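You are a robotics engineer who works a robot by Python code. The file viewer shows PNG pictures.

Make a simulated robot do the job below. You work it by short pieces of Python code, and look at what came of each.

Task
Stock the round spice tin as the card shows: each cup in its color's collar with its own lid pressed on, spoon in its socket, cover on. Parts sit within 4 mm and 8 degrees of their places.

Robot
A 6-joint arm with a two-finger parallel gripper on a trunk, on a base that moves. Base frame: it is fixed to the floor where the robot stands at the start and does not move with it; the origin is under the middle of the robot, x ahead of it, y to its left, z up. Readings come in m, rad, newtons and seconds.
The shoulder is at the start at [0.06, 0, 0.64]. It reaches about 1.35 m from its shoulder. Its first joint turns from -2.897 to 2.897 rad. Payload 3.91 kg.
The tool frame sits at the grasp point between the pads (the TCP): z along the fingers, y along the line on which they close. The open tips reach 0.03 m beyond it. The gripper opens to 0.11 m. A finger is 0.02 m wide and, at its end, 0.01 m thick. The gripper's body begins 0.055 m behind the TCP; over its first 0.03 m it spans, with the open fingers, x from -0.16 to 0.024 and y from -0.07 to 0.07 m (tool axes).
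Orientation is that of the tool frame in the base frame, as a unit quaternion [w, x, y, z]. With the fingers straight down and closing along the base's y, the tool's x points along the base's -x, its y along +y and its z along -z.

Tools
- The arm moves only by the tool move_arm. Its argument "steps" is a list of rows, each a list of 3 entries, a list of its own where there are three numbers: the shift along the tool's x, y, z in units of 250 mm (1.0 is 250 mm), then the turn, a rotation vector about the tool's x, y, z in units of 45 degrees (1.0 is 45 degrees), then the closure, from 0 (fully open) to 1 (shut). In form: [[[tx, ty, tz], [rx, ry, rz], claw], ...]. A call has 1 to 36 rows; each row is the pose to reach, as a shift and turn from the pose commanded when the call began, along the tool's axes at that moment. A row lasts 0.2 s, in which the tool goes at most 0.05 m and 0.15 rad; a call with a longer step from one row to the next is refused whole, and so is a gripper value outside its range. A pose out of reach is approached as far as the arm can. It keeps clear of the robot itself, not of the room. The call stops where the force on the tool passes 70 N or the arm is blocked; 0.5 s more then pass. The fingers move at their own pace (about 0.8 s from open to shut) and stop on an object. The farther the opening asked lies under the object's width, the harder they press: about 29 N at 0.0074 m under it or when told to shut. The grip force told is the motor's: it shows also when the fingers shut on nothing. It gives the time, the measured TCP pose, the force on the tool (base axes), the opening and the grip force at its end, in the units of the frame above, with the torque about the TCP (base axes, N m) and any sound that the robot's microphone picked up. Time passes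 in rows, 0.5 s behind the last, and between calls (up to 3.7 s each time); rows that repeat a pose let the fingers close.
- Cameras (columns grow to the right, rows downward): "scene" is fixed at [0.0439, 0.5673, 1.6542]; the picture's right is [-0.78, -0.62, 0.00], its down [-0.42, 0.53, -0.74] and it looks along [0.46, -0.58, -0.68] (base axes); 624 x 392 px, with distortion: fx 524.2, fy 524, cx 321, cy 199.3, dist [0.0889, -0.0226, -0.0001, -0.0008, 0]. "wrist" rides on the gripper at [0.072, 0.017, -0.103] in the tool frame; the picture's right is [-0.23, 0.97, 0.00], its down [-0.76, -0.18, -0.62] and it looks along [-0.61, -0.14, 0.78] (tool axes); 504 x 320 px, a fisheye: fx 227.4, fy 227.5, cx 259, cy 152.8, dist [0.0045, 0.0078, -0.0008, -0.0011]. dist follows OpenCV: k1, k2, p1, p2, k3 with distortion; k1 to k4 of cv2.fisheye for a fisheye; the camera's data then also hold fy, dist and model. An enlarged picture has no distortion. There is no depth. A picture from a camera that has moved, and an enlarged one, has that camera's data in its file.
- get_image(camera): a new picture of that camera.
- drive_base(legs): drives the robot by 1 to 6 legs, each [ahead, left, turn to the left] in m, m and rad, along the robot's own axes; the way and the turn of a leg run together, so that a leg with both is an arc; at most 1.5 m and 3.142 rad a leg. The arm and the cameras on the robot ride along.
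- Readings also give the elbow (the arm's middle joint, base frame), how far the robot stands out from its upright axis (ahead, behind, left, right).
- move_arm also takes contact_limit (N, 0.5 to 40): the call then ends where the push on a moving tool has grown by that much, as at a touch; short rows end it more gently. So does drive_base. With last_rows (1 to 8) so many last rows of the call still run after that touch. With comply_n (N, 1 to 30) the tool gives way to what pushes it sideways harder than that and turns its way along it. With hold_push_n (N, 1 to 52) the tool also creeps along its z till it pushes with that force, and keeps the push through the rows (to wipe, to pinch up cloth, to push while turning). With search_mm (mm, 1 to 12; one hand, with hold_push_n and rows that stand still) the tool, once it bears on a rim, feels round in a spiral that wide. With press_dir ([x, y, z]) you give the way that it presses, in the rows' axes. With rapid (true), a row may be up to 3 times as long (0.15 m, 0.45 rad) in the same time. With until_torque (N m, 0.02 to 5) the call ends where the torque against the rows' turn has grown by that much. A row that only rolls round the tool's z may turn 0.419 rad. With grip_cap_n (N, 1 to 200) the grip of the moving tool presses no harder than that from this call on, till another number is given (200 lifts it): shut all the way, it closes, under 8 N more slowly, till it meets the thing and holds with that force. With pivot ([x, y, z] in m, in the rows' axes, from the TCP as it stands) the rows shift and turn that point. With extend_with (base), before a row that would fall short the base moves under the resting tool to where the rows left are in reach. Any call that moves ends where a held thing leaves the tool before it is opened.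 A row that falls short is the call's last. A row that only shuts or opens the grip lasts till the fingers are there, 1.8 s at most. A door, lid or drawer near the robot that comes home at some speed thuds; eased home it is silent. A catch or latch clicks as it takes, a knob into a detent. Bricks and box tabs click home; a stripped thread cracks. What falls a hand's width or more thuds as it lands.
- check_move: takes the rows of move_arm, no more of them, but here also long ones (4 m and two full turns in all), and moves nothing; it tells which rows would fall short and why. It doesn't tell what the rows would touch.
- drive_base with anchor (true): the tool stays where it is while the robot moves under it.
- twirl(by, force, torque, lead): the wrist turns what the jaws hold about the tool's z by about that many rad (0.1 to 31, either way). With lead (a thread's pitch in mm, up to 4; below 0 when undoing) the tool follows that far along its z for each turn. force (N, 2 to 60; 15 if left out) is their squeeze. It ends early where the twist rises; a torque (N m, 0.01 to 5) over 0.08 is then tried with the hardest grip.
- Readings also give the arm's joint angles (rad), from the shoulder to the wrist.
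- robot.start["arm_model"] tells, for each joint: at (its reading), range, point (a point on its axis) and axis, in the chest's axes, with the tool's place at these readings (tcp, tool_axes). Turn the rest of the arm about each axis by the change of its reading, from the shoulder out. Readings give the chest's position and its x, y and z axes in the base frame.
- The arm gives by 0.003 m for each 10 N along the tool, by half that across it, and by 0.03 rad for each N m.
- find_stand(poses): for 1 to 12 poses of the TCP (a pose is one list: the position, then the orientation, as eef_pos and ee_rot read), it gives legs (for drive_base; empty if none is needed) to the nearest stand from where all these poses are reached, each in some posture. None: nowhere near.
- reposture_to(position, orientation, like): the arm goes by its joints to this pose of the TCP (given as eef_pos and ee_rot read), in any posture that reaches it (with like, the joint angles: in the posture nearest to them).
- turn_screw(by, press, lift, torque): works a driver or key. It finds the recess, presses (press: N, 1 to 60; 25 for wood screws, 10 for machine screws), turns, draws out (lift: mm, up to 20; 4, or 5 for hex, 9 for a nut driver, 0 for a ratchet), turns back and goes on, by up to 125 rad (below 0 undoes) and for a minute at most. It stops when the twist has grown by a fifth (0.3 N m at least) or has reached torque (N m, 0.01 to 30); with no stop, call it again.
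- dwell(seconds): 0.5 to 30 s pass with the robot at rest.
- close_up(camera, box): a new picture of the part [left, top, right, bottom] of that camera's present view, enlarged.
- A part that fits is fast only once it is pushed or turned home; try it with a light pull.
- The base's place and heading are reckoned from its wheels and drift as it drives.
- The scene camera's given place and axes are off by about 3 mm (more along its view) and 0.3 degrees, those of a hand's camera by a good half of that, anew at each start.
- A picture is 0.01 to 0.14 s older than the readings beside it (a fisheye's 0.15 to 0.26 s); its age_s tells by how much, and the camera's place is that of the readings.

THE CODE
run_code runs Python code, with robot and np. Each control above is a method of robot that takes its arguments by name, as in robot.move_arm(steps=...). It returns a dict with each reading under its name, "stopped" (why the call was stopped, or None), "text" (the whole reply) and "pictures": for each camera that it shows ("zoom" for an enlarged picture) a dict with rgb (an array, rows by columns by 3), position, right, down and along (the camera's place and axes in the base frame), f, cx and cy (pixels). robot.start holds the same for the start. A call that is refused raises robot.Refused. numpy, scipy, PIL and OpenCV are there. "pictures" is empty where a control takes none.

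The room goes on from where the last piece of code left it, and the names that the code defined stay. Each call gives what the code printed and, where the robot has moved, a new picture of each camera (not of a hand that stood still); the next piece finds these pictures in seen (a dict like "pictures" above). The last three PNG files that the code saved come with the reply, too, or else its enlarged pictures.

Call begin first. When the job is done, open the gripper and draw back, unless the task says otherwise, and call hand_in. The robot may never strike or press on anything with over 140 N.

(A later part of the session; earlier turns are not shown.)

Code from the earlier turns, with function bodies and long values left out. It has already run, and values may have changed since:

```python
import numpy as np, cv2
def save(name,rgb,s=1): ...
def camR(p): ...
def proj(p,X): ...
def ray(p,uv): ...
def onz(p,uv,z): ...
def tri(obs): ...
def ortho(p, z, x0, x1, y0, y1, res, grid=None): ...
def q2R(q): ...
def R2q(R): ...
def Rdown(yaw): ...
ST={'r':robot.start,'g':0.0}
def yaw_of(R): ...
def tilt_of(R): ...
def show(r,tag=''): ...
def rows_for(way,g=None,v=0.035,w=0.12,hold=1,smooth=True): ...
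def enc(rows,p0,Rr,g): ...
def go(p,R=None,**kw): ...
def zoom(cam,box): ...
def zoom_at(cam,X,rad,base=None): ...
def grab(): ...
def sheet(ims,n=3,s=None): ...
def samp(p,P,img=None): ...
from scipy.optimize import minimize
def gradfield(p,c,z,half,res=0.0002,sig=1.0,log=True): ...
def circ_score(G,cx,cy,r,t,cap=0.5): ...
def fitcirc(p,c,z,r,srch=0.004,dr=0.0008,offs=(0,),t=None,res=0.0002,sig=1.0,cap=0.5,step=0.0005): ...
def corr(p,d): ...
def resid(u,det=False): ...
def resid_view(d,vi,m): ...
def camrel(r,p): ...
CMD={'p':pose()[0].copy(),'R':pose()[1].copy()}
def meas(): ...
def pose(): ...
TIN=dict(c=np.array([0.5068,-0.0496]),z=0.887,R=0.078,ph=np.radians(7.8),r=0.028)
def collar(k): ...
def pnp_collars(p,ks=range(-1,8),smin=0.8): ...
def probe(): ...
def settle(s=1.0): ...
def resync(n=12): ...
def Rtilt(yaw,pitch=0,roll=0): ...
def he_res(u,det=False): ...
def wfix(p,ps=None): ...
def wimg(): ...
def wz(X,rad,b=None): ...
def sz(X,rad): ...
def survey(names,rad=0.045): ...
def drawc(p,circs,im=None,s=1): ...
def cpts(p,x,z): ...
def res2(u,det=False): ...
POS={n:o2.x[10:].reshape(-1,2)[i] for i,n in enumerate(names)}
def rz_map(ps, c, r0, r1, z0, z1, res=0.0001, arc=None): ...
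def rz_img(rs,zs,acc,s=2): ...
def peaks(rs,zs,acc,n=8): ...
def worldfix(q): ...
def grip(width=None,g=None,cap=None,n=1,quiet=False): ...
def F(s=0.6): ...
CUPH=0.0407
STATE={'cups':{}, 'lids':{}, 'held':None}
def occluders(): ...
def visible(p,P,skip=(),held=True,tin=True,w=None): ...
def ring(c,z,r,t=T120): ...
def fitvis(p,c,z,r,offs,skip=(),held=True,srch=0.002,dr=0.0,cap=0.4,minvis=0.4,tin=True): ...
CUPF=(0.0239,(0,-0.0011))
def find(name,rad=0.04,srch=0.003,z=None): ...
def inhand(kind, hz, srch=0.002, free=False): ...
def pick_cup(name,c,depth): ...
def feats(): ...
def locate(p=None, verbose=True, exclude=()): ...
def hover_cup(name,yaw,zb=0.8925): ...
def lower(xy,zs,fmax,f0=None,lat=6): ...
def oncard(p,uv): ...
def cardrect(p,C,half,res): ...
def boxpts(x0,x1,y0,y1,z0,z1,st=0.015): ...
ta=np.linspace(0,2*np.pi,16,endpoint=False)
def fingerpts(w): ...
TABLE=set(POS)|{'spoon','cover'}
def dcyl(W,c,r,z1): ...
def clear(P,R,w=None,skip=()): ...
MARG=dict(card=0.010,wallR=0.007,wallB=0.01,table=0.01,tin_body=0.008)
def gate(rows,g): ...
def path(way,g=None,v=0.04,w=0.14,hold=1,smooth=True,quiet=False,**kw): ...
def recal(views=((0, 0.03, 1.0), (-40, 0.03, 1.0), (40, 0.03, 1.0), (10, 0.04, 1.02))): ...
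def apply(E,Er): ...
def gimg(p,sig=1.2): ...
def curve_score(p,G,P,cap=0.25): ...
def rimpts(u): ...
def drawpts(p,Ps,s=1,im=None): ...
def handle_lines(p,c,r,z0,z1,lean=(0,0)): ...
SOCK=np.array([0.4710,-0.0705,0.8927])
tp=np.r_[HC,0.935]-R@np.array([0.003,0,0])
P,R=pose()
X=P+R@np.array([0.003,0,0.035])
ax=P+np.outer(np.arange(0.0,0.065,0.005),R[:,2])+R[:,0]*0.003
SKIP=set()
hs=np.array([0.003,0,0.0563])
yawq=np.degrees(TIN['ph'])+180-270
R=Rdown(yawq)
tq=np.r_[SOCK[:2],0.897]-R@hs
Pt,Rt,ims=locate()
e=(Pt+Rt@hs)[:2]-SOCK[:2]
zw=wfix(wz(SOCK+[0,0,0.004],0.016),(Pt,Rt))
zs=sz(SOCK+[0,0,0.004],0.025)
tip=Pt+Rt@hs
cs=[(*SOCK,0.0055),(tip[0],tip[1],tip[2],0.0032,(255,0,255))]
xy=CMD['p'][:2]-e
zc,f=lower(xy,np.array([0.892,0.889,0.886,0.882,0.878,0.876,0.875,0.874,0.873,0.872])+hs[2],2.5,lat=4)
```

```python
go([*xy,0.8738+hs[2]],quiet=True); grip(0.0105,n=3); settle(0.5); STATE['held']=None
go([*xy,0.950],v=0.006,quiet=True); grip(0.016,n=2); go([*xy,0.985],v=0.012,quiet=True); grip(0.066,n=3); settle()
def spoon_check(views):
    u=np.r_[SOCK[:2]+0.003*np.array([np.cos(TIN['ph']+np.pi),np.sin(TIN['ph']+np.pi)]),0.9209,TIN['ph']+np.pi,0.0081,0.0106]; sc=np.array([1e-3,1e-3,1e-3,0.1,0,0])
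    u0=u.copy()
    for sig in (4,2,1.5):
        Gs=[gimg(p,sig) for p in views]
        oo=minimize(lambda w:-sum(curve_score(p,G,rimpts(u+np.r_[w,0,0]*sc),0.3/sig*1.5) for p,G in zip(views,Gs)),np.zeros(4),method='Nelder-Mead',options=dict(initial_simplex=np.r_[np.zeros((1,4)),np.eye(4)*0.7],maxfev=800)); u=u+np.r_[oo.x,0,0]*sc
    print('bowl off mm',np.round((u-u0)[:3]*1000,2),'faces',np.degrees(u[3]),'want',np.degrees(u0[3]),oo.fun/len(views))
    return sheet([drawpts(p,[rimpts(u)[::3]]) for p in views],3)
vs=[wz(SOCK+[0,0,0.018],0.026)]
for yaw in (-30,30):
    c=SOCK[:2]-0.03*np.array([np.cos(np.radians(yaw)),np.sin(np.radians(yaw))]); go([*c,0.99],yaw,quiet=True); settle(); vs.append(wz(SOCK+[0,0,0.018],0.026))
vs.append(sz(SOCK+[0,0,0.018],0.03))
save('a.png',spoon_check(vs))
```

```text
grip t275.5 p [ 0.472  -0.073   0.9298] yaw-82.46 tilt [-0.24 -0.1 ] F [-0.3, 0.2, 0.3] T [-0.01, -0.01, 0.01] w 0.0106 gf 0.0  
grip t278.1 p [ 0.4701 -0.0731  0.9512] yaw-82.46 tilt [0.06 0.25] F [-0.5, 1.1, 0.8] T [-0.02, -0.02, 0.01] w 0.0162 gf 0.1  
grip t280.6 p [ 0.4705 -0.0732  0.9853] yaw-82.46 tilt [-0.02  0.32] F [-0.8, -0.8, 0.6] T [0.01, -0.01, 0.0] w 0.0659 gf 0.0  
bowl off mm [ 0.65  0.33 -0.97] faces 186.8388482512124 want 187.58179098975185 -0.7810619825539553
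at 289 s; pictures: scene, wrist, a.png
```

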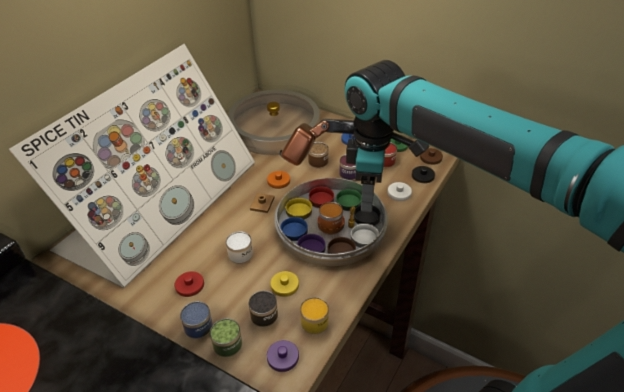

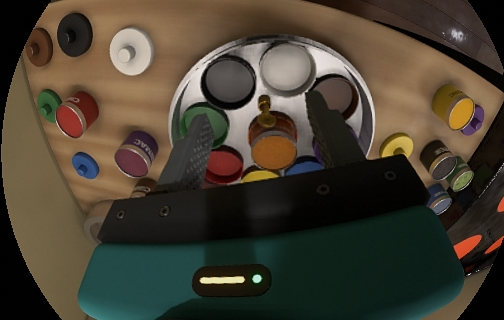

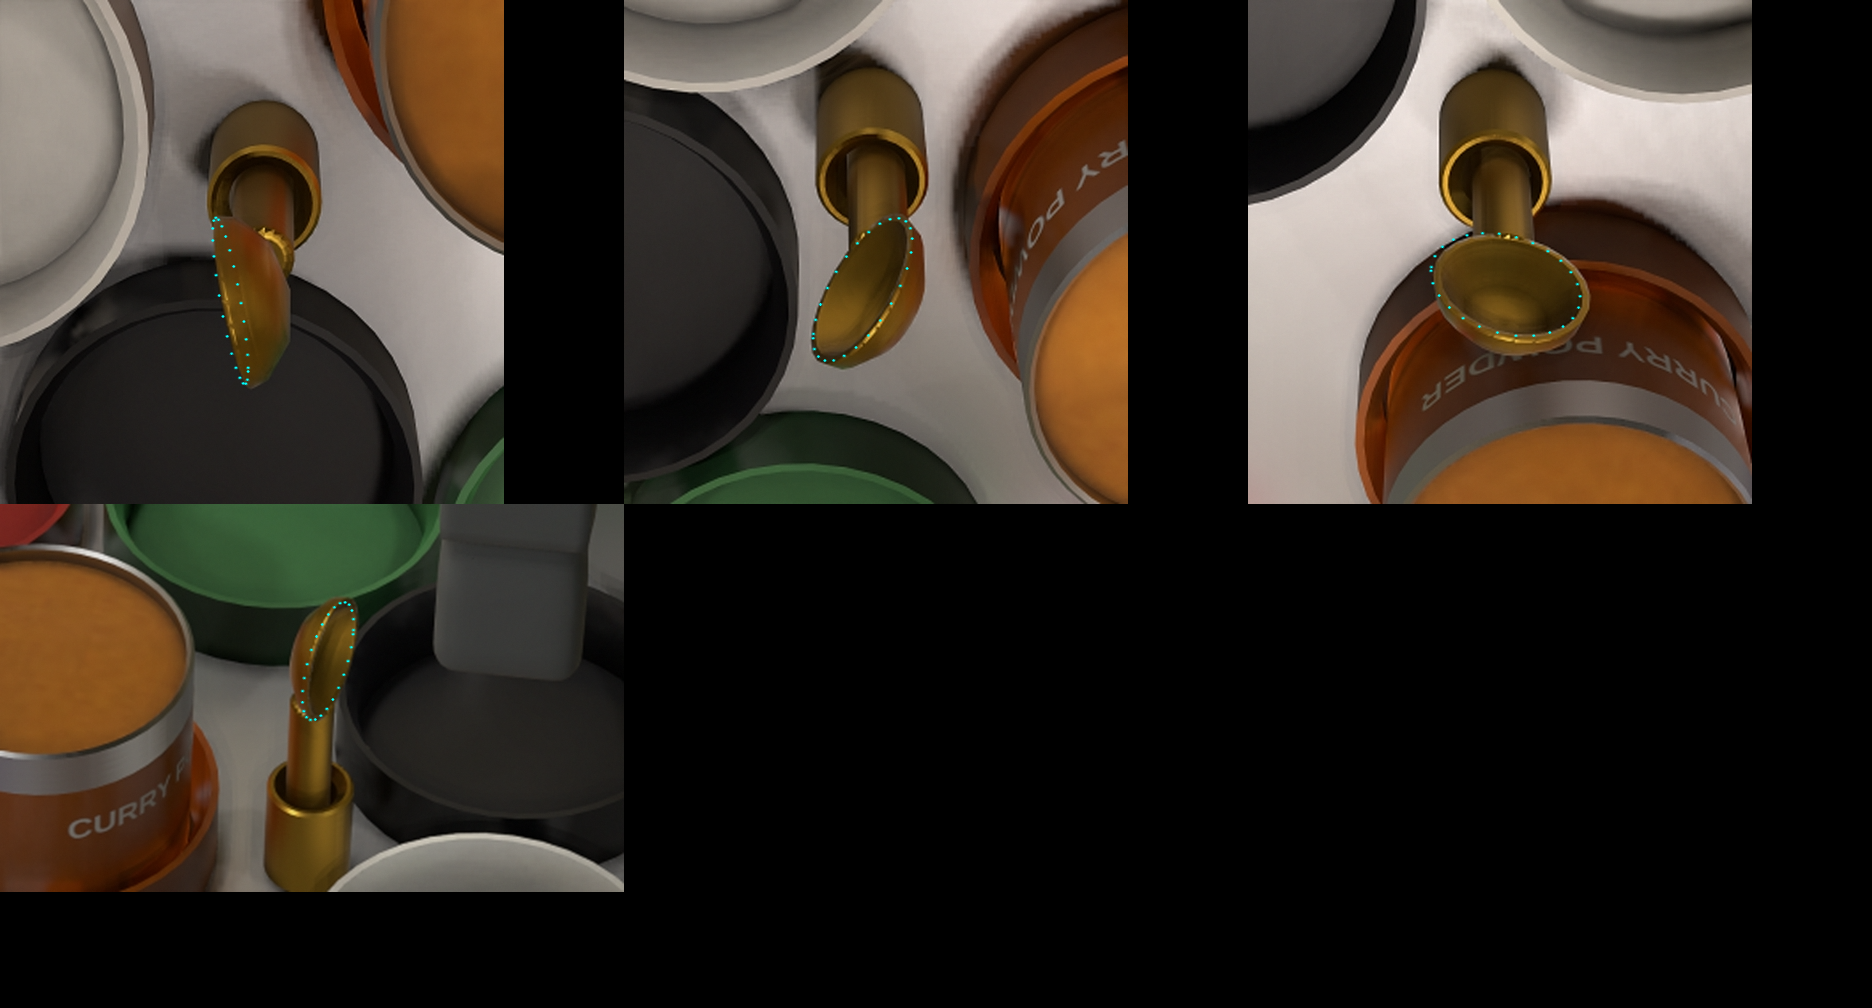

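```python
_clear0=clear
STATE['spoon']=True
def clear(P,R,w=None,skip=()):
    d=_clear0(P,R,w,skip)
    w=0.11*(1-ST['g']) if w is None else w
    if STATE['held']: w=max(w,ST['r']['grip_width'])
    Wf=P+fingerpts(w)@R.T
    for n,c in STATE['cups'].items():
        if n in STATE['lids']: l=STATE['lids'][n]; d['in_'+n]=min(dcyl(Wf,l,0.0262,l[2]),dcyl(Wf,l,0.008,l[2]+0.013))
        else: d['in_'+n]=dcyl(Wf,c,0.024,c[2])
    d['in_spoon']=dcyl(Wf,SOCK,0.009,0.9315)
    rr=np.hypot(Wf[:,0]-TIN['c'][0],Wf[:,1]-TIN['c'][1]); a=np.abs(rr-0.1127)-0.0035; b=Wf[:,2]-0.906
    d['rim']=np.where((a>0)&(b>0),np.hypot(a,b),np.maximum(a,b)).min()
    if STATE['held']:
        for hx,hy,z0,z1,hr in STATE['held']:
            Wh=P+np.c_[hx+np.r_[0,0.6*hr*np.cos(ta),hr*np.cos(ta)],hy+np.r_[0,0.6*hr*np.sin(ta),hr*np.sin(ta)],np.full(33,z1)]@R.T
            d['h_spoon']=min(d.get('h_spoon',1),dcyl(Wh,SOCK,0.009,0.9315))
            for n,c in STATE['cups'].items():
                l=STATE['lids'].get(n)
                d['h_'+n]=min(d.get('h_'+n,1),dcyl(Wh,c,0.024,c[2]) if l is None else min(dcyl(Wh,l,0.0262,l[2]),dcyl(Wh,l,0.008,l[2]+0.013)))
            for nme in TABLE:
                if nme[:3]=='cup': d['ht_'+nme]=min(d.get('ht_'+nme,1),dcyl(Wh,POS[nme],0.024,0.911))
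    return d
MARG['rim']=-0.0006
DEP=0.007
import copy
sv=(copy.deepcopy(STATE),set(TABLE))
for n in ['black','green','red','yellow','blue','purple','brown','white']:
    TABLE.discard('cup_'+n)
    out=[]
    for yaw in range(-120,121,15):
        d=clear(np.r_[POS['cup_'+n],0.911-DEP+0.03],Rdown(yaw),0.060); d.pop('rim'); k=min(d,key=d.get); out.append('%d:%.0f'%(yaw,d[k]*1000))
    print(n,'pick ',' '.join(out)); out=[]
    for yaw in range(-120,121,15):
        d=clear(np.r_[collar(n),0.9147-DEP+0.03],Rdown(yaw),0.054); d.pop('rim'); k=min(d,key=d.get); out.append('%d:%.0f'%(yaw,d[k]*1000))
    print(n,'place',' '.join(out))
    STATE['cups'][n]=np.r_[collar(n),0.9147]
STATE.clear(); STATE.update(sv[0]); TABLE.clear(); TABLE.update(sv[1]); print(STATE,TABLE)
```

```text
black pick  -120:32 -105:32 -90:24 -75:21 -60:22 -45:21 -30:14 -15:14 0:14 15:14 30:20 45:27 60:32 75:32 90:24 105:21 120:22
black place -120:25 -105:32 -90:25 -75:17 -60:10 -45:1 -30:-6 -15:-6 0:-6 15:1 30:10 45:17 60:25 75:32 90:25 105:17 120:10
green pick  -120:7 -105:1 -90:1 -75:0 -60:2 -45:9 -30:19 -15:27 0:36 15:34 30:25 45:16 60:7 75:1 90:1 105:0 120:2
green place -120:-3 -105:-1 -90:-3 -75:1 -60:9 -45:18 -30:20 -15:15 0:14 15:14 30:9 45:1 60:-3 75:-1 90:-3 105:1 120:9
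red pick  -120:-33 -105:-45 -90:-45 -75:-45 -60:-46 -45:-35 -30:-13 -15:18 0:25 15:25 30:25 45:27 60:32 75:31 90:25 105:20 120:16
red place -120:14 -105:9 -90:1 -75:-3 -60:-1 -45:-3 -30:1 -15:9 0:18 15:20 30:15 45:14 60:14 75:9 90:1 105:-3 120:-1
yellow pick  -120:40 -105:41 -90:40 -75:43 -60:44 -45:36 -30:31 -15:29 0:30 15:29 30:31 45:36 60:40 75:41 90:40 105:43 120:44
yellow place -120:20 -105:15 -90:14 -75:14 -60:9 -45:1 -30:-3 -15:-1 0:-3 15:1 30:9 45:18 60:20 75:15 90:14 105:14 120:9
blue pick  -120:38 -105:37 -90:40 -75:45 -60:54 -45:62 -30:68 -15:60 0:52 15:44 30:39 45:37 60:38 75:37 90:40 105:45 120:54
blue place -120:1 -105:9 -90:18 -75:20 -60:15 -45:14 -30:14 -15:9 0:1 15:-3 30:-1 45:-3 60:1 75:9 90:18 105:20 120:15
purple pick  -120:24 -105:18 -90:18 -75:17 -60:19 -45:25 -30:36 -15:41 0:34 15:29 30:29 45:28 60:24 75:18 90:18 105:17 120:19
purple place -120:-3 -105:-1 -90:-3 -75:1 -60:9 -45:18 -30:20 -15:15 0:14 15:14 30:9 45:1 60:-3 75:-1 90:-3 105:1 120:9
brown pick  -120:20 -105:22 -90:20 -75:23 -60:29 -45:39 -30:34 -15:34 0:34 15:37 30:30 45:23 60:20 75:22 90:20 105:23 120:29
brown place -120:14 -105:9 -90:1 -75:-3 -60:-1 -45:-3 -30:1 -15:9 0:18 15:20 30:15 45:14 60:14 75:9 90:1 105:-3 120:-1
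white pick  -120:49 -105:49 -90:49 -75:49 -60:49 -45:49 -30:47 -15:36 0:35 15:36 30:35 45:44 60:58 75:56 90:57 105:52 120:50
white place -120:-6 -105:-6 -90:-6 -75:1 -60:9 -45:1 -30:-3 -15:-1 0:-3 15:-3 30:-1 45:-3 60:-6 75:-6 90:-6 105:1 120:9
{'cups': {'orange': array([ 0.5076, -0.0493,  0.9147])}, 'lids': {}, 'held': None, 'h': array([-0.0006, -0.    ,  0.016 ]), 'spoon': True} {'cup_blue', 'lid_black', 'lid_orange', 'cup_brown', 'cover', 'cup_black', 'cup_white', 'lid_white', 'lid_yellow', 'lid_blue', 'cup_red', 'lid_green', 'cup_green', 'cup_yellow', 'lid_brown', 'cup_purple', 'lid_purple', 'lid_red'}
at 289 s; pictures: none, as the robot has not moved
```

```python
ZTR=1.02
def lift_to(z=ZTR,v=0.025):
    if CMD['p'][2]<z-1e-4: go([*CMD['p'][:2],z],v=v,quiet=True)
def fetch_cup(n,yaw):
    name='cup_'+n; SKIP.clear(); lift_to(1.0)
    go([*POS[name],ZTR],yaw,g=1-0.060/0.11,quiet=True); go([*POS[name],0.957],v=0.025,quiet=True); settle()
    c,i1=find(name)
    assert np.linalg.norm(c-POS[name])<0.003
    SKIP.add(name); zt=0.911-DEP+0.03
    f0=F(); go([*c,zt],v=0.012,quiet=True); f1=F()
    assert (f1-f0)[2]<3.5,(f1-f0)
    r=grip(g=1.0,cap=20,n=3,quiet=True); settle(0.5); print('width',ST['r']['grip_width'],'gf',ST['r']['grip_force'])
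    assert 0.043<ST['r']['grip_width']<0.05
    TABLE.discard(name); SKIP.clear(); STATE['held']=[(0,0,0.03-DEP,0.03-DEP+CUPH,0.0245)]
    go([*c,zt+0.008],v=0.005,quiet=True); go([*c,ZTR],v=0.022,quiet=True); settle()
    h,i2=inhand('cup',0.03-DEP)
    STATE['held']=[(h[0],h[1],h[2]-0.0005,h[2]+CUPH+0.0005,0.0248)]; STATE['h']=h
    P,R=pose(); cb=P+R@(h+[0,0,CUPH]); zs=sz(cb+[0,0,0.02],0.04); ct=P+R@h
    zw=wz(cb+[0,0,0.025],0.04)
    i2=drawc(zw,[(*ct,0.0239),(*cb,0.0235,(255,0,255))]); i3=drawc(zs,[(*ct,0.0239),(*cb,0.0235,(255,0,255))])
    return [i1,i2,i3]
ims=fetch_cup('black',-90)
e,ims2=hover_cup('black',-90)
save('a.png',sheet(ims,3)); save('b.png',sheet([wz([*collar('black'),0.9],0.05)['rgb'],sz([*collar('black'),0.9],0.05)['rgb']],2),1.5)
```

```text
cup_black at [464.2182 200.3253] d [-0.68 -0.78] score 0.95 vis 1.00
width 0.0468 gf 19.5
in hand [-0.31  0.06 23.  ] r 23.79 score 0.95 vis 0.78
    orange [0.59 0.03] s0.98 v0.77;    white [ 0.34 -0.46] s0.88 v1.00;    black [ 0.39 -0.34] s0.85 v0.52;    green [0.16 0.14] s0.97 v0.63;    red [-0.26  0.14] s0.98 v1.00;
    tool offset mm [-0.71  0.27  0.24] mrad [ 0.3 -4.7 -1.4] n 5
cup bottom off by [-0.41  0.29]
at 311 s; pictures: scene, wrist, a.png, b.png
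```

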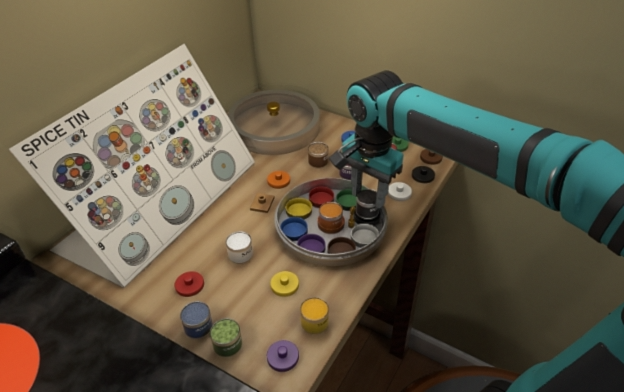

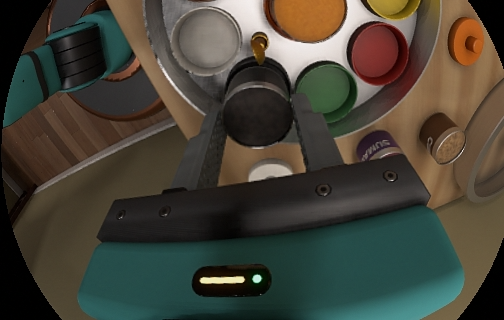

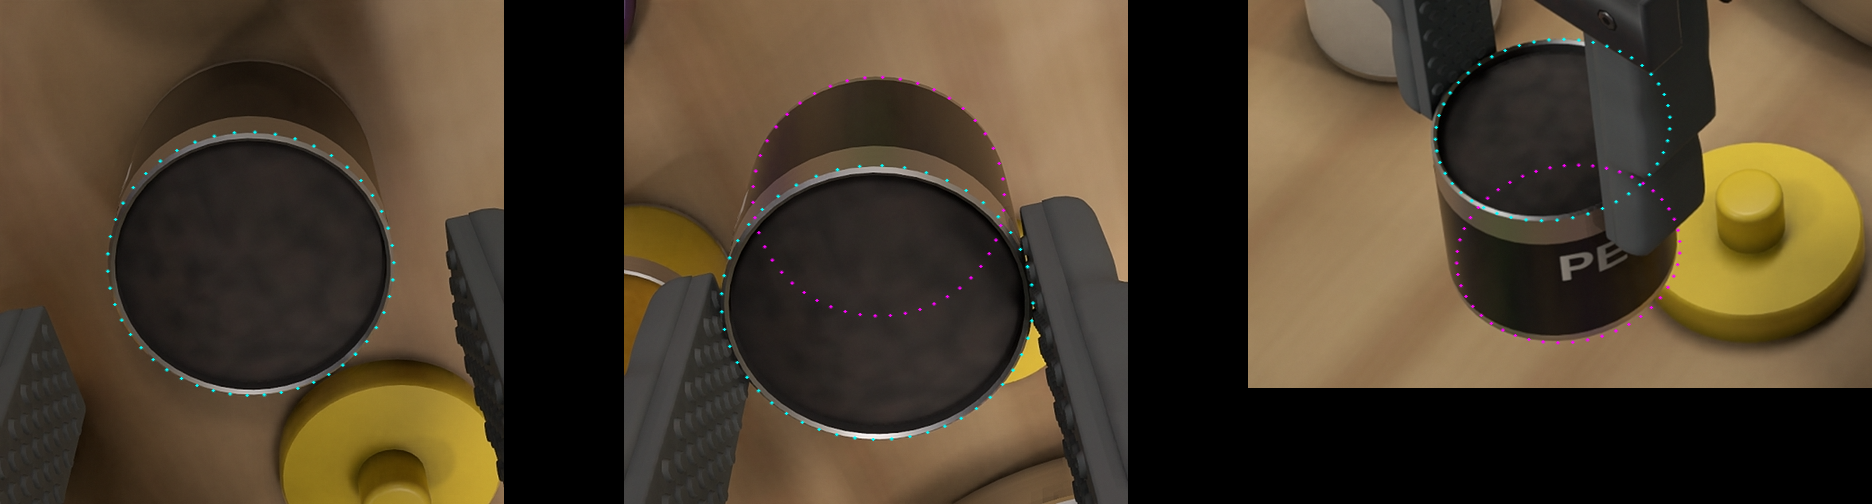

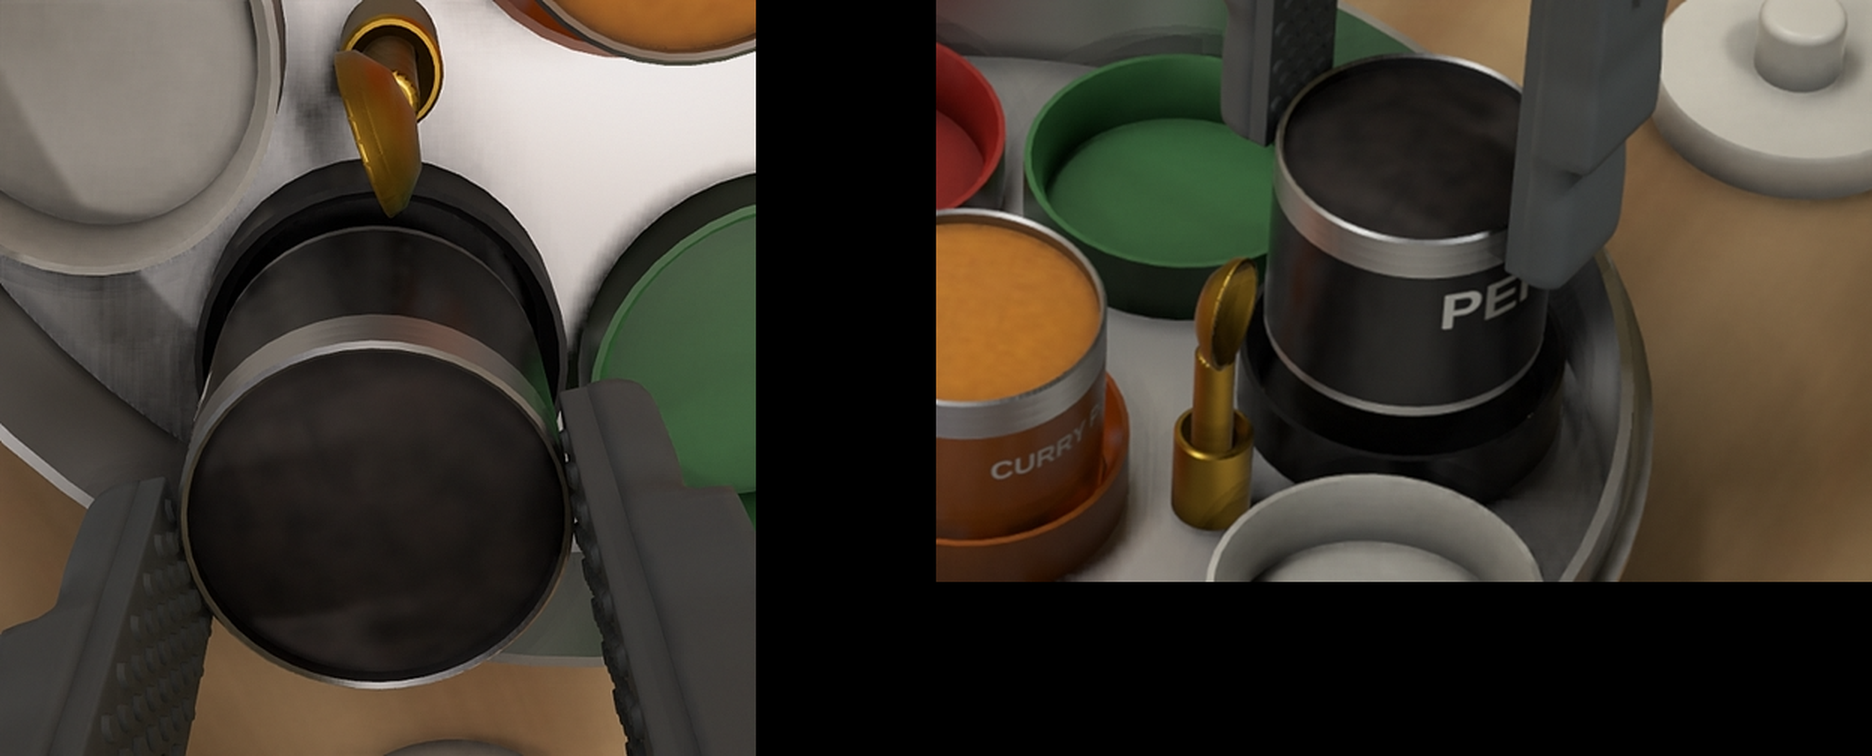

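```python
def seat_cup(n,e):
    hb=STATE['h'][2]+CUPH; assert np.linalg.norm(e)<0.002,e
    xy=CMD['p'][:2]-e; go([*xy,CMD['p'][2]],quiet=True)
    zc,f=lower(xy,np.array([0.884,0.879,0.876,0.874,0.873,0.8722])+hb,3.2,lat=5)
    assert zc-hb<0.8745,('stopped high',zc-hb,f)
    go([*xy,0.8738+hb],quiet=True); grip(0.054,n=3,quiet=True); settle(0.5); STATE['held']=None
    go([*xy,0.953],v=0.008,quiet=True); STATE['cups'][n]=np.r_[collar(n),0.9147]
    go([*xy,0.975],v=0.015,g=1-0.066/0.11,quiet=True); settle()
    return check_cup(n)
def check_cup(n):
    Pt,Rt,_=locate(verbose=False,exclude=(n,)); c=collar(n); p=wfix(wz([*c,0.9147],0.036),(Pt,Rt))
    x,s,v=fitvis(p,c,0.9147,*CUPF,skip=(n,),dr=0.0004)
    print(n,'rim off collar axis',np.round((x[:2]-c)*1000,2),'r %.2f s %.2f'%(x[2]*1000,s),'tool offset',np.round((Pt-CMD['p'])*1000,2))
    return drawc(p,[(*c,0.9147,0.0239)])
i1=seat_cup('black',e)
save('a.png',sheet([i1,drawc(sz([*collar('black'),0.9],0.05),[(*collar('black'),0.9147,0.0239)])],2),1.5)
```

```text
z 0.9477 [ 0.8 -0.8  0.8] [0.46, -0.1109, 0.9485]
   z 0.9427 [-0.1 -0.8  0. ] [0.4589, -0.1114, 0.944]
   z 0.9397 [ 0.5 -1.5  0.4] [0.4608, -0.111, 0.9401]
   z 0.9377 [ 0.6 -0.7  0.4] [0.4595, -0.1096, 0.9384]
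   z 0.9367 [ 0.8 -1.6  2.9] [0.4595, -0.1098, 0.9383]
   z 0.9359 [-0.6  0.   3.2] [0.4596, -0.1101, 0.9384]
black rim off collar axis [-0.02  0.11] r 23.89 s 0.96 tool offset [-0.3  -0.04  0.33]
at 327 s; pictures: scene, wrist, a.png
```

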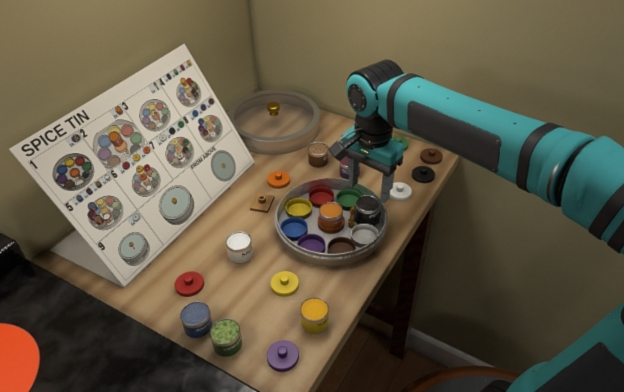

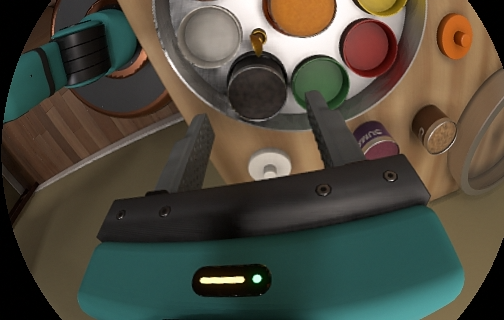

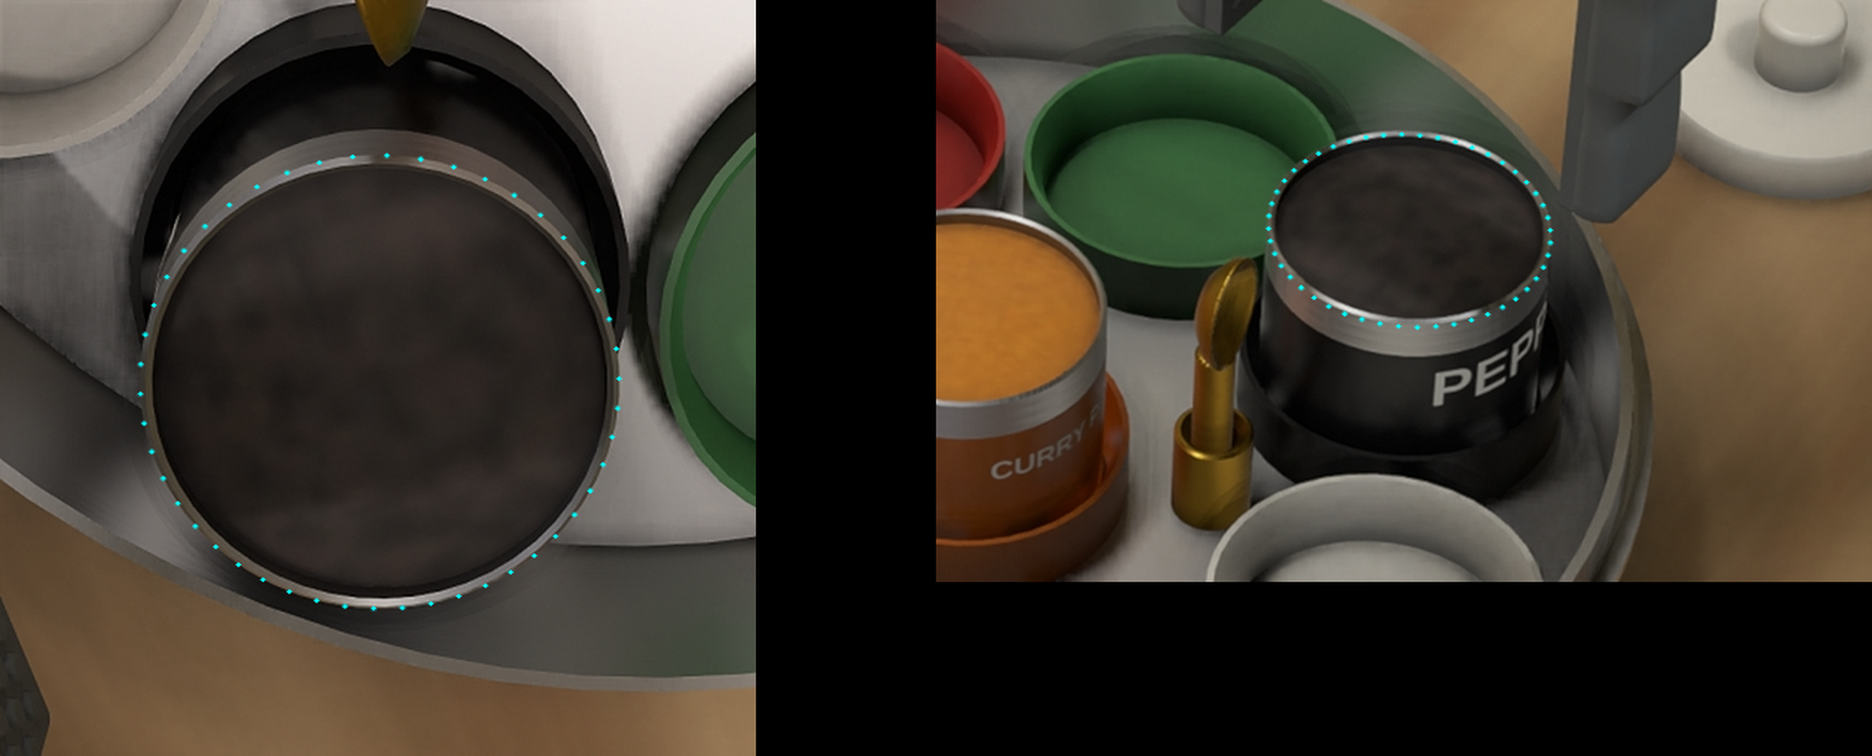

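```python
def do_cup(n,yp,yq):
    ims=fetch_cup(n,yp); assert np.linalg.norm(STATE['h'][:2])<0.0015
    e,_=hover_cup(n,yq); i1=seat_cup(n,e)
    return [ims[1],i1,drawc(sz([*collar(n),0.9],0.05),[(*collar(n),0.9147,0.0239)])]
save('a.png',sheet(do_cup('green',0,-10),3))
```

```text
cup_green at [474.0942 279.8069] d [-0.17 -0.62] score 0.94 vis 1.00
width 0.048 gf 18.7
in hand [-0.07 -0.   23.  ] r 24.01 score 0.90 vis 0.83
    orange [ 1.2  -0.18] s0.94 v1.00;    yellow [ 0.68 -0.84] s0.99 v0.82;    blue [ 0.88 -0.75] s0.97 v1.00;    purple [ 0.87 -0.71] s0.96 v1.00;    black [ 0.51 -0.03] s0.99 v0.92;    green [ 0.45 -0.59] s0.83 v0.52;
    tool offset mm [-0.58  0.23 -0.15] mrad [ 2.9 -0.9  3.8] n 6
cup bottom off by [-0.53  0.41]
   z 0.9477 [ 0.   0.4 -0.2] [0.5173, -0.1272, 0.9474]
   z 0.9427 [1.6 0.6 1.6] [0.5185, -0.1269, 0.9444]
   z 0.9397 [ 3.   1.3 -0.5] [0.5179, -0.1272, 0.9396]
   z 0.9377 [2.7 0.8 1.1] [0.5168, -0.1263, 0.9386]
   z 0.9367 [2.  1.1 3.3] [0.5174, -0.1279, 0.9367]
green rim off collar axis [-0.12 -0.38] r 23.86 s 0.96 tool offset [-0.95 -0.03  0.12]
at 365 s; pictures: scene, wrist, a.png
```

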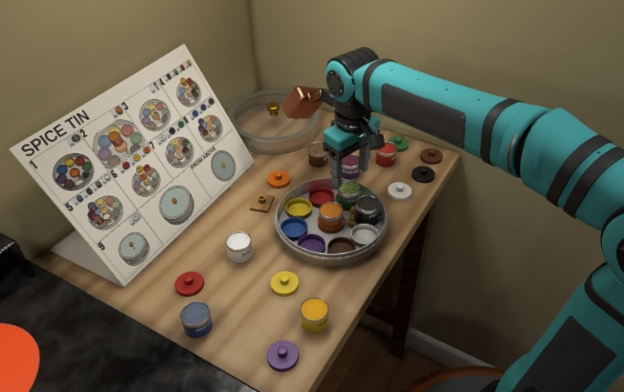

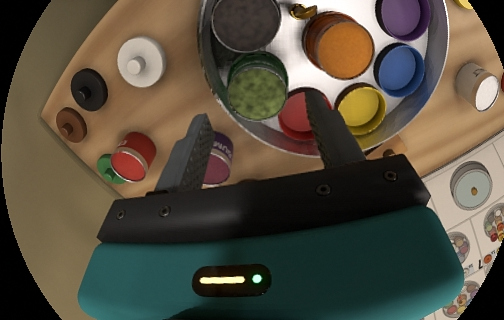

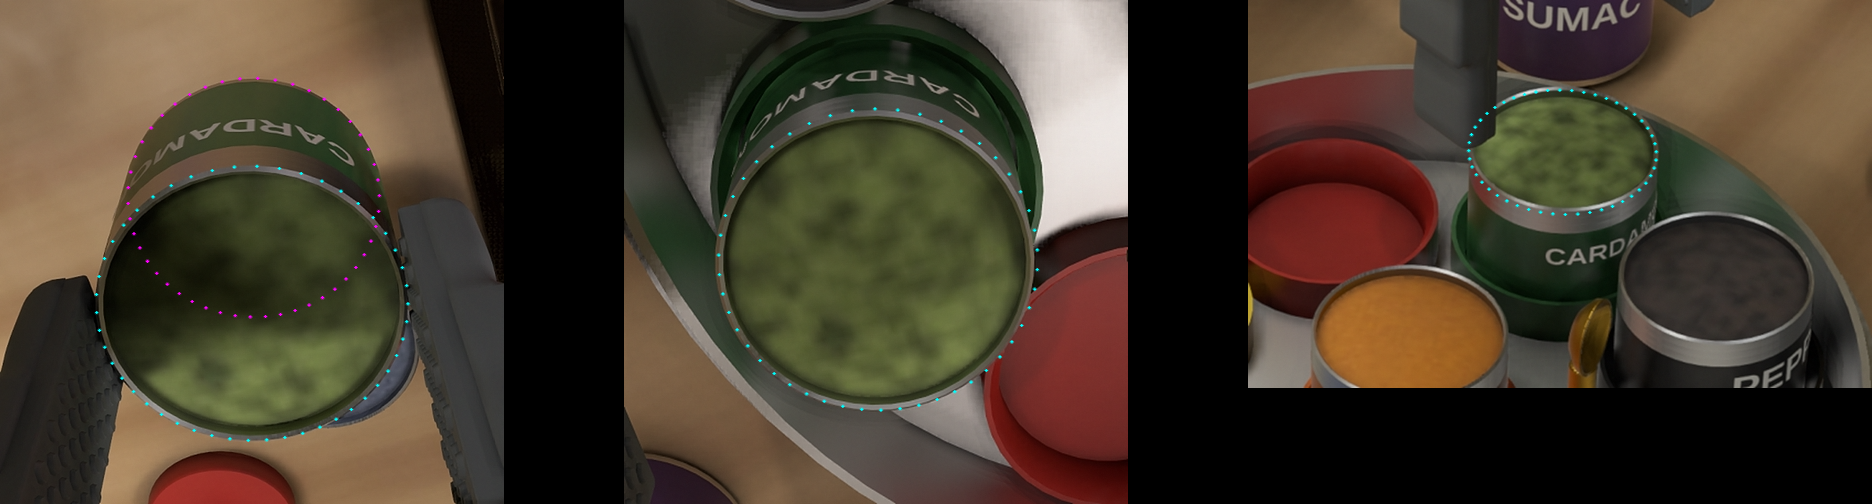

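```python
ims=do_cup('red',60,45); ims+=do_cup('yellow',60,70); save('a.png',sheet(ims,3))
```

```text
cup_red at [ 534.6375 -298.2675] d [ 0.62 -0.25] score 0.89 vis 1.00
width 0.0461 gf 19.0
in hand [-0.63  0.03 23.  ] r 23.87 score 0.86 vis 0.75
    orange [ 0.48 -0.13] s0.94 v1.00;    blue [ 0.06 -0.74] s0.91 v0.44;    purple [ 0.11 -1.03] s0.87 v1.00;    brown [ 0.41 -1.07] s0.91 v1.00;    green [ 0.42 -0.63] s0.98 v0.88;    red [ 0.27 -0.37] s0.93 v0.52;
    tool offset mm [-0.39  0.21 -0.06] mrad [ 3.1  0.5 -2.2] n 6
cup bottom off by [-0.42  0.41]
   z 0.9477 [-0.3  0.9  0.2] [0.5696, -0.0966, 0.949]
   z 0.9427 [-0.7  3.1  0.5] [0.5684, -0.0973, 0.9439]
   z 0.9397 [0.4 2.  0. ] [0.5689, -0.0974, 0.9402]
   z 0.9377 [-0.8  4.1 -0.3] [0.571, -0.0962, 0.9386]
   z 0.9367 [-0.1 -0.6  1.6] [0.5686, -0.0966, 0.938]
   z 0.9359 [0.6 0.8 5.9] [0.5685, -0.0967, 0.9379]
red rim off collar axis [ 0.15 -0.25] r 23.92 s 0.97 tool offset [-0.25  0.08 -0.25]
cup_yellow at [385.185  156.3775] d [-0.89 -0.97] score 0.91 vis 1.00
width 0.0462 gf 17.9
in hand [ 0.05  0.03 23.  ] r 23.79 score 0.90 vis 0.75
    orange [0.87 0.91] s0.94 v1.00;    yellow [0.56 0.67] s0.94 v0.52;    blue [0.51 0.26] s0.96 v0.41;    purple [ 0.87 -0.14] s0.83 v1.00;    brown [ 1.22 -0.05] s0.86 v1.00;    red [0.8  0.52] s0.99 v1.00;
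    tool offset mm [-0.66 -0.87  0.25] mrad [ 3.9  1.5 -1.2] n 6
cup bottom off by [-0.76 -0.62]
   z 0.9477 [-0.1 -0.9 -0.3] [0.5858, -0.0382, 0.948]
   z 0.9427 [ 0.1 -1.1  0.6] [0.5851, -0.0372, 0.9425]
   z 0.9397 [-1.3 -3.3  0.1] [0.5849, -0.0374, 0.9407]
   z 0.9377 [-2.  -4.7  1.7] [0.5841, -0.0383, 0.9392]
yellow rim off collar axis [-0.05  0.46] r 23.88 s 0.91 tool offset [-0.57 -0.38  0.07]
at 435 s; pictures: scene, wrist, a.png
```

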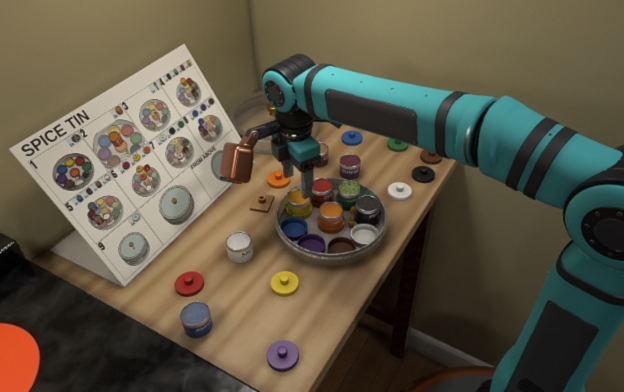

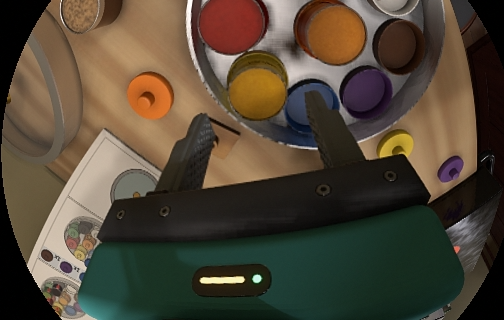

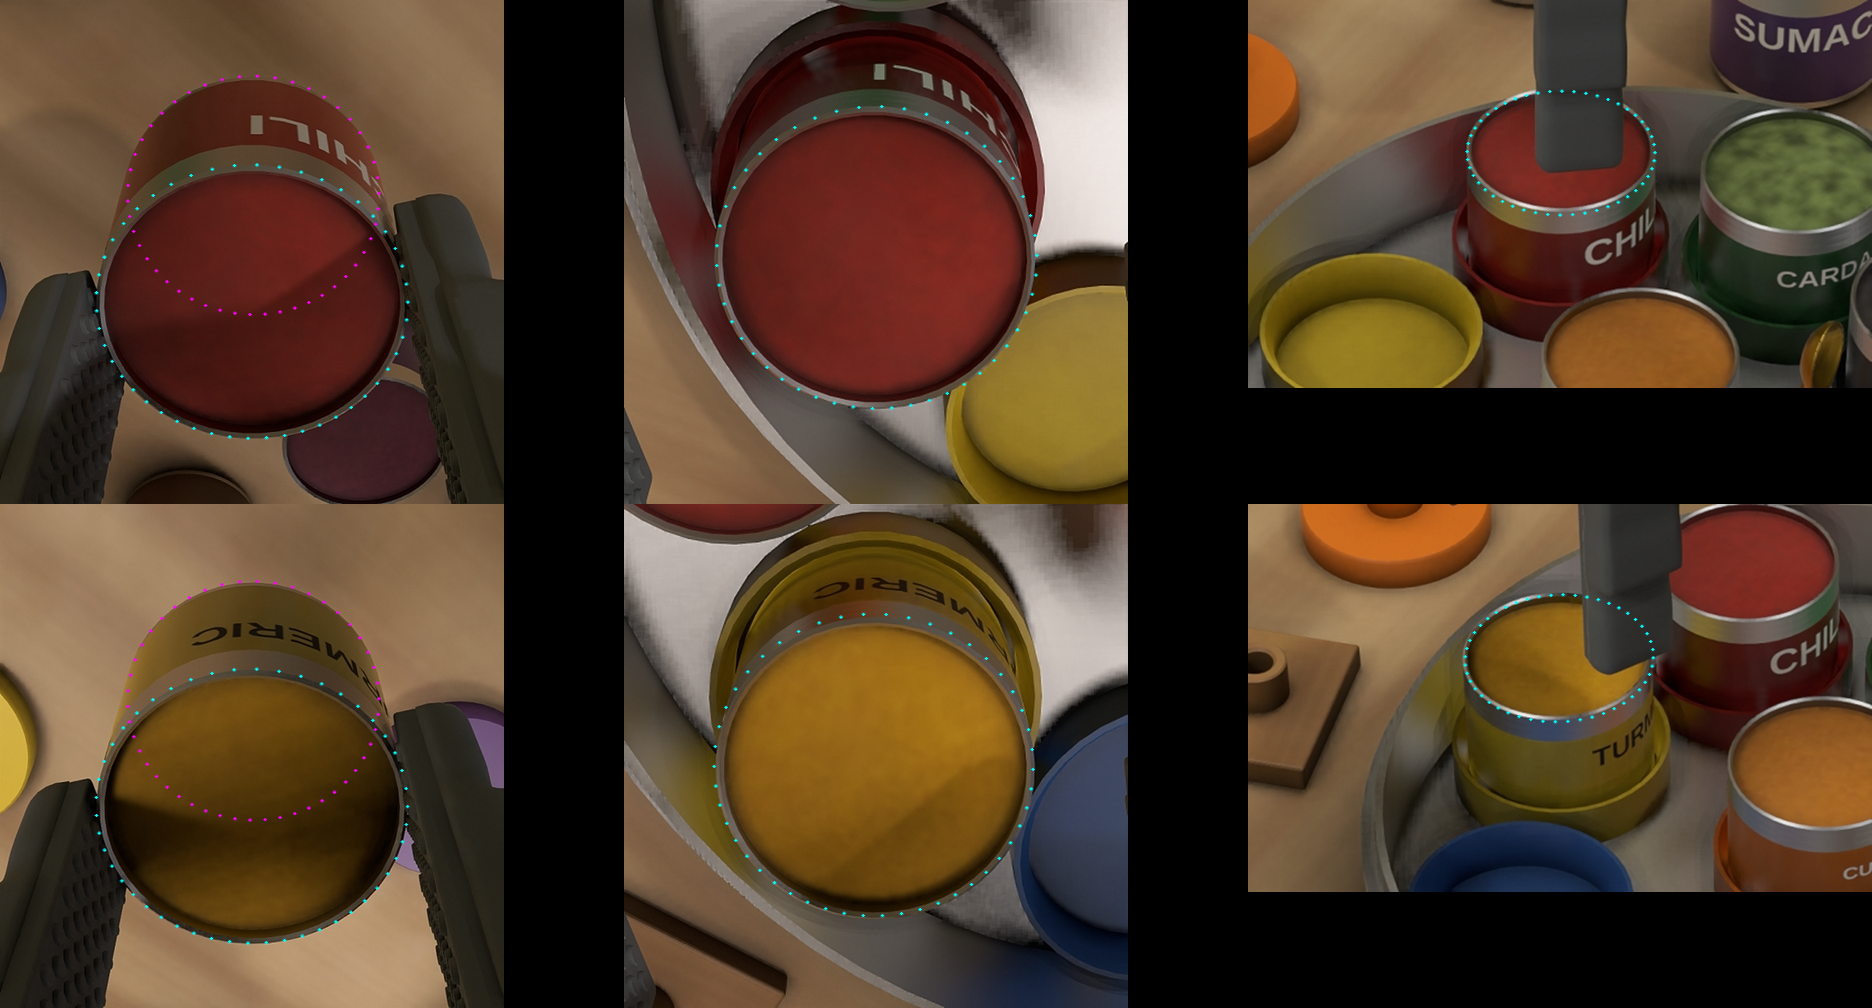

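```python
apply(np.array([-0.0005,0,0.0001]),np.array([0.0015,0,0]))
def lower(xy,zs,fmax,f0=None,lat=8,yld=True):
    f0=F(1.5) if f0 is None else f0; xy=np.array(xy,float)
    for z in zs:
        go([*xy,z],v=0.006,quiet=True); f=F(0.8)-f0; print('   z %.4f'%z,np.round(f,1),ST['r']['eef_pos'])
        if f[2]>fmax or np.hypot(f[0],f[1])>lat: return z,f
        if yld and np.hypot(f[0],f[1])>2.0: xy=xy+f[:2]*0.00012
    return z,f
def seat_cup(n,e):
    hb=STATE['h'][2]+CUPH; assert np.linalg.norm(e)<0.002,e
    xy=CMD['p'][:2]-0.8*e; go([*xy,CMD['p'][2]],quiet=True)
    zc,f=lower(xy,np.array([0.884,0.880,0.878,0.876,0.874,0.873,0.8722])+hb,3.2); xy=CMD['p'][:2].copy()
    assert zc-hb<0.8745,('stopped high',zc-hb,f)
    go([*xy,0.8738+hb],quiet=True); grip(0.054,n=3,quiet=True); settle(0.5); STATE['held']=None
    go([*xy,0.953],v=0.008,quiet=True); STATE['cups'][n]=np.r_[collar(n),0.9147]
    go([*xy,0.975],v=0.015,g=1-0.066/0.11,quiet=True); settle()
    return check_cup(n)
ims=do_cup('blue',-30,-45); ims+=do_cup('purple',-15,-10); save('a.png',sheet(ims,3))
```

```text
cup_blue at [538.337  287.0578] d [-0.74  0.36] score 0.94 vis 1.00
width 0.0464 gf 18.0
in hand [ 0.25 -0.   23.  ] r 23.95 score 0.92 vis 0.77
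    orange [ 0.2 -0.3] s0.97 v0.62;    blue [-0.41  0.32] s0.90 v0.51;    purple [-0.52  0.09] s0.92 v1.00;    brown [-0.17 -0.23] s0.96 v1.00;    white [ 0.21 -0.04] s0.90 v1.00;    black [ 0.33 -0.45] s0.93 v1.00;
    tool offset mm [ 0.38 -0.38 -0.25] mrad [ 0.3  1.8 -5.2] n 6
cup bottom off by [ 0.26 -0.36]
   z 0.9477 [-0.2  0.5 -1.2] [0.5547, 0.0126, 0.9468]
   z 0.9437 [ 0.9 -3.1  1.5] [0.5555, 0.0135, 0.9454]
   z 0.9417 [ 0.8 -0.3  0.1] [0.555, 0.0123, 0.9419]
   z 0.9397 [ 0.  -0.6 -1.2] [0.5539, 0.0123, 0.9392]
   z 0.9377 [1.3 0.2 0.3] [0.554, 0.0118, 0.9388]
   z 0.9367 [ 1.6 -0.5  0.7] [0.5549, 0.013, 0.9375]
   z 0.9359 [-0.9 -0.2  3.2] [0.5553, 0.013, 0.9374]
blue rim off collar axis [-0.21 -0.14] r 23.90 s 0.97 tool offset [-0.25 -0.3  -0.42]
cup_purple at [ 574.5898 -207.4013] d [0.48 1.21] score 0.90 vis 1.00
width 0.0477 gf 19.2
in hand [-0.27  0.04 23.  ] r 23.87 score 0.89 vis 0.82
    orange [0.16 0.25] s0.98 v0.43;    purple [-0.76  0.29] s0.94 v0.51;    brown [-0.61  0.13] s0.93 v1.00;    white [-0.29  0.51] s0.86 v1.00;    black [0.08 0.4 ] s0.97 v1.00;    green [ 0.16 -0.04] s0.96 v0.62;
    tool offset mm [ 0.77 -0.5  -0.1 ] mrad [ 0.7  3.2 -4. ] n 6
cup bottom off by [ 0.57 -0.45]
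   z 0.9477 [ 0.9 -0.8  0.7] [0.4966, 0.0302, 0.9488]
   z 0.9437 [-0.7 -0.2 -0.2] [0.4962, 0.0292, 0.9443]
   z 0.9417 [-1.   0.8  1.1] [0.4964, 0.0292, 0.9419]
   z 0.9397 [-0.6 -0.2 -0.2] [0.4969, 0.0278, 0.9401]
   z 0.9377 [-0.5 -0.8  1.6] [0.4966, 0.0288, 0.9375]
   z 0.9367 [-1.6 -2.   4. ] [0.4968, 0.0291, 0.9375]
purple rim off collar axis [-0.17 -0.33] r 23.93 s 0.98 tool offset [ 0.34 -0.64 -0.4 ]
at 513 s; pictures: scene, wrist, a.png
```

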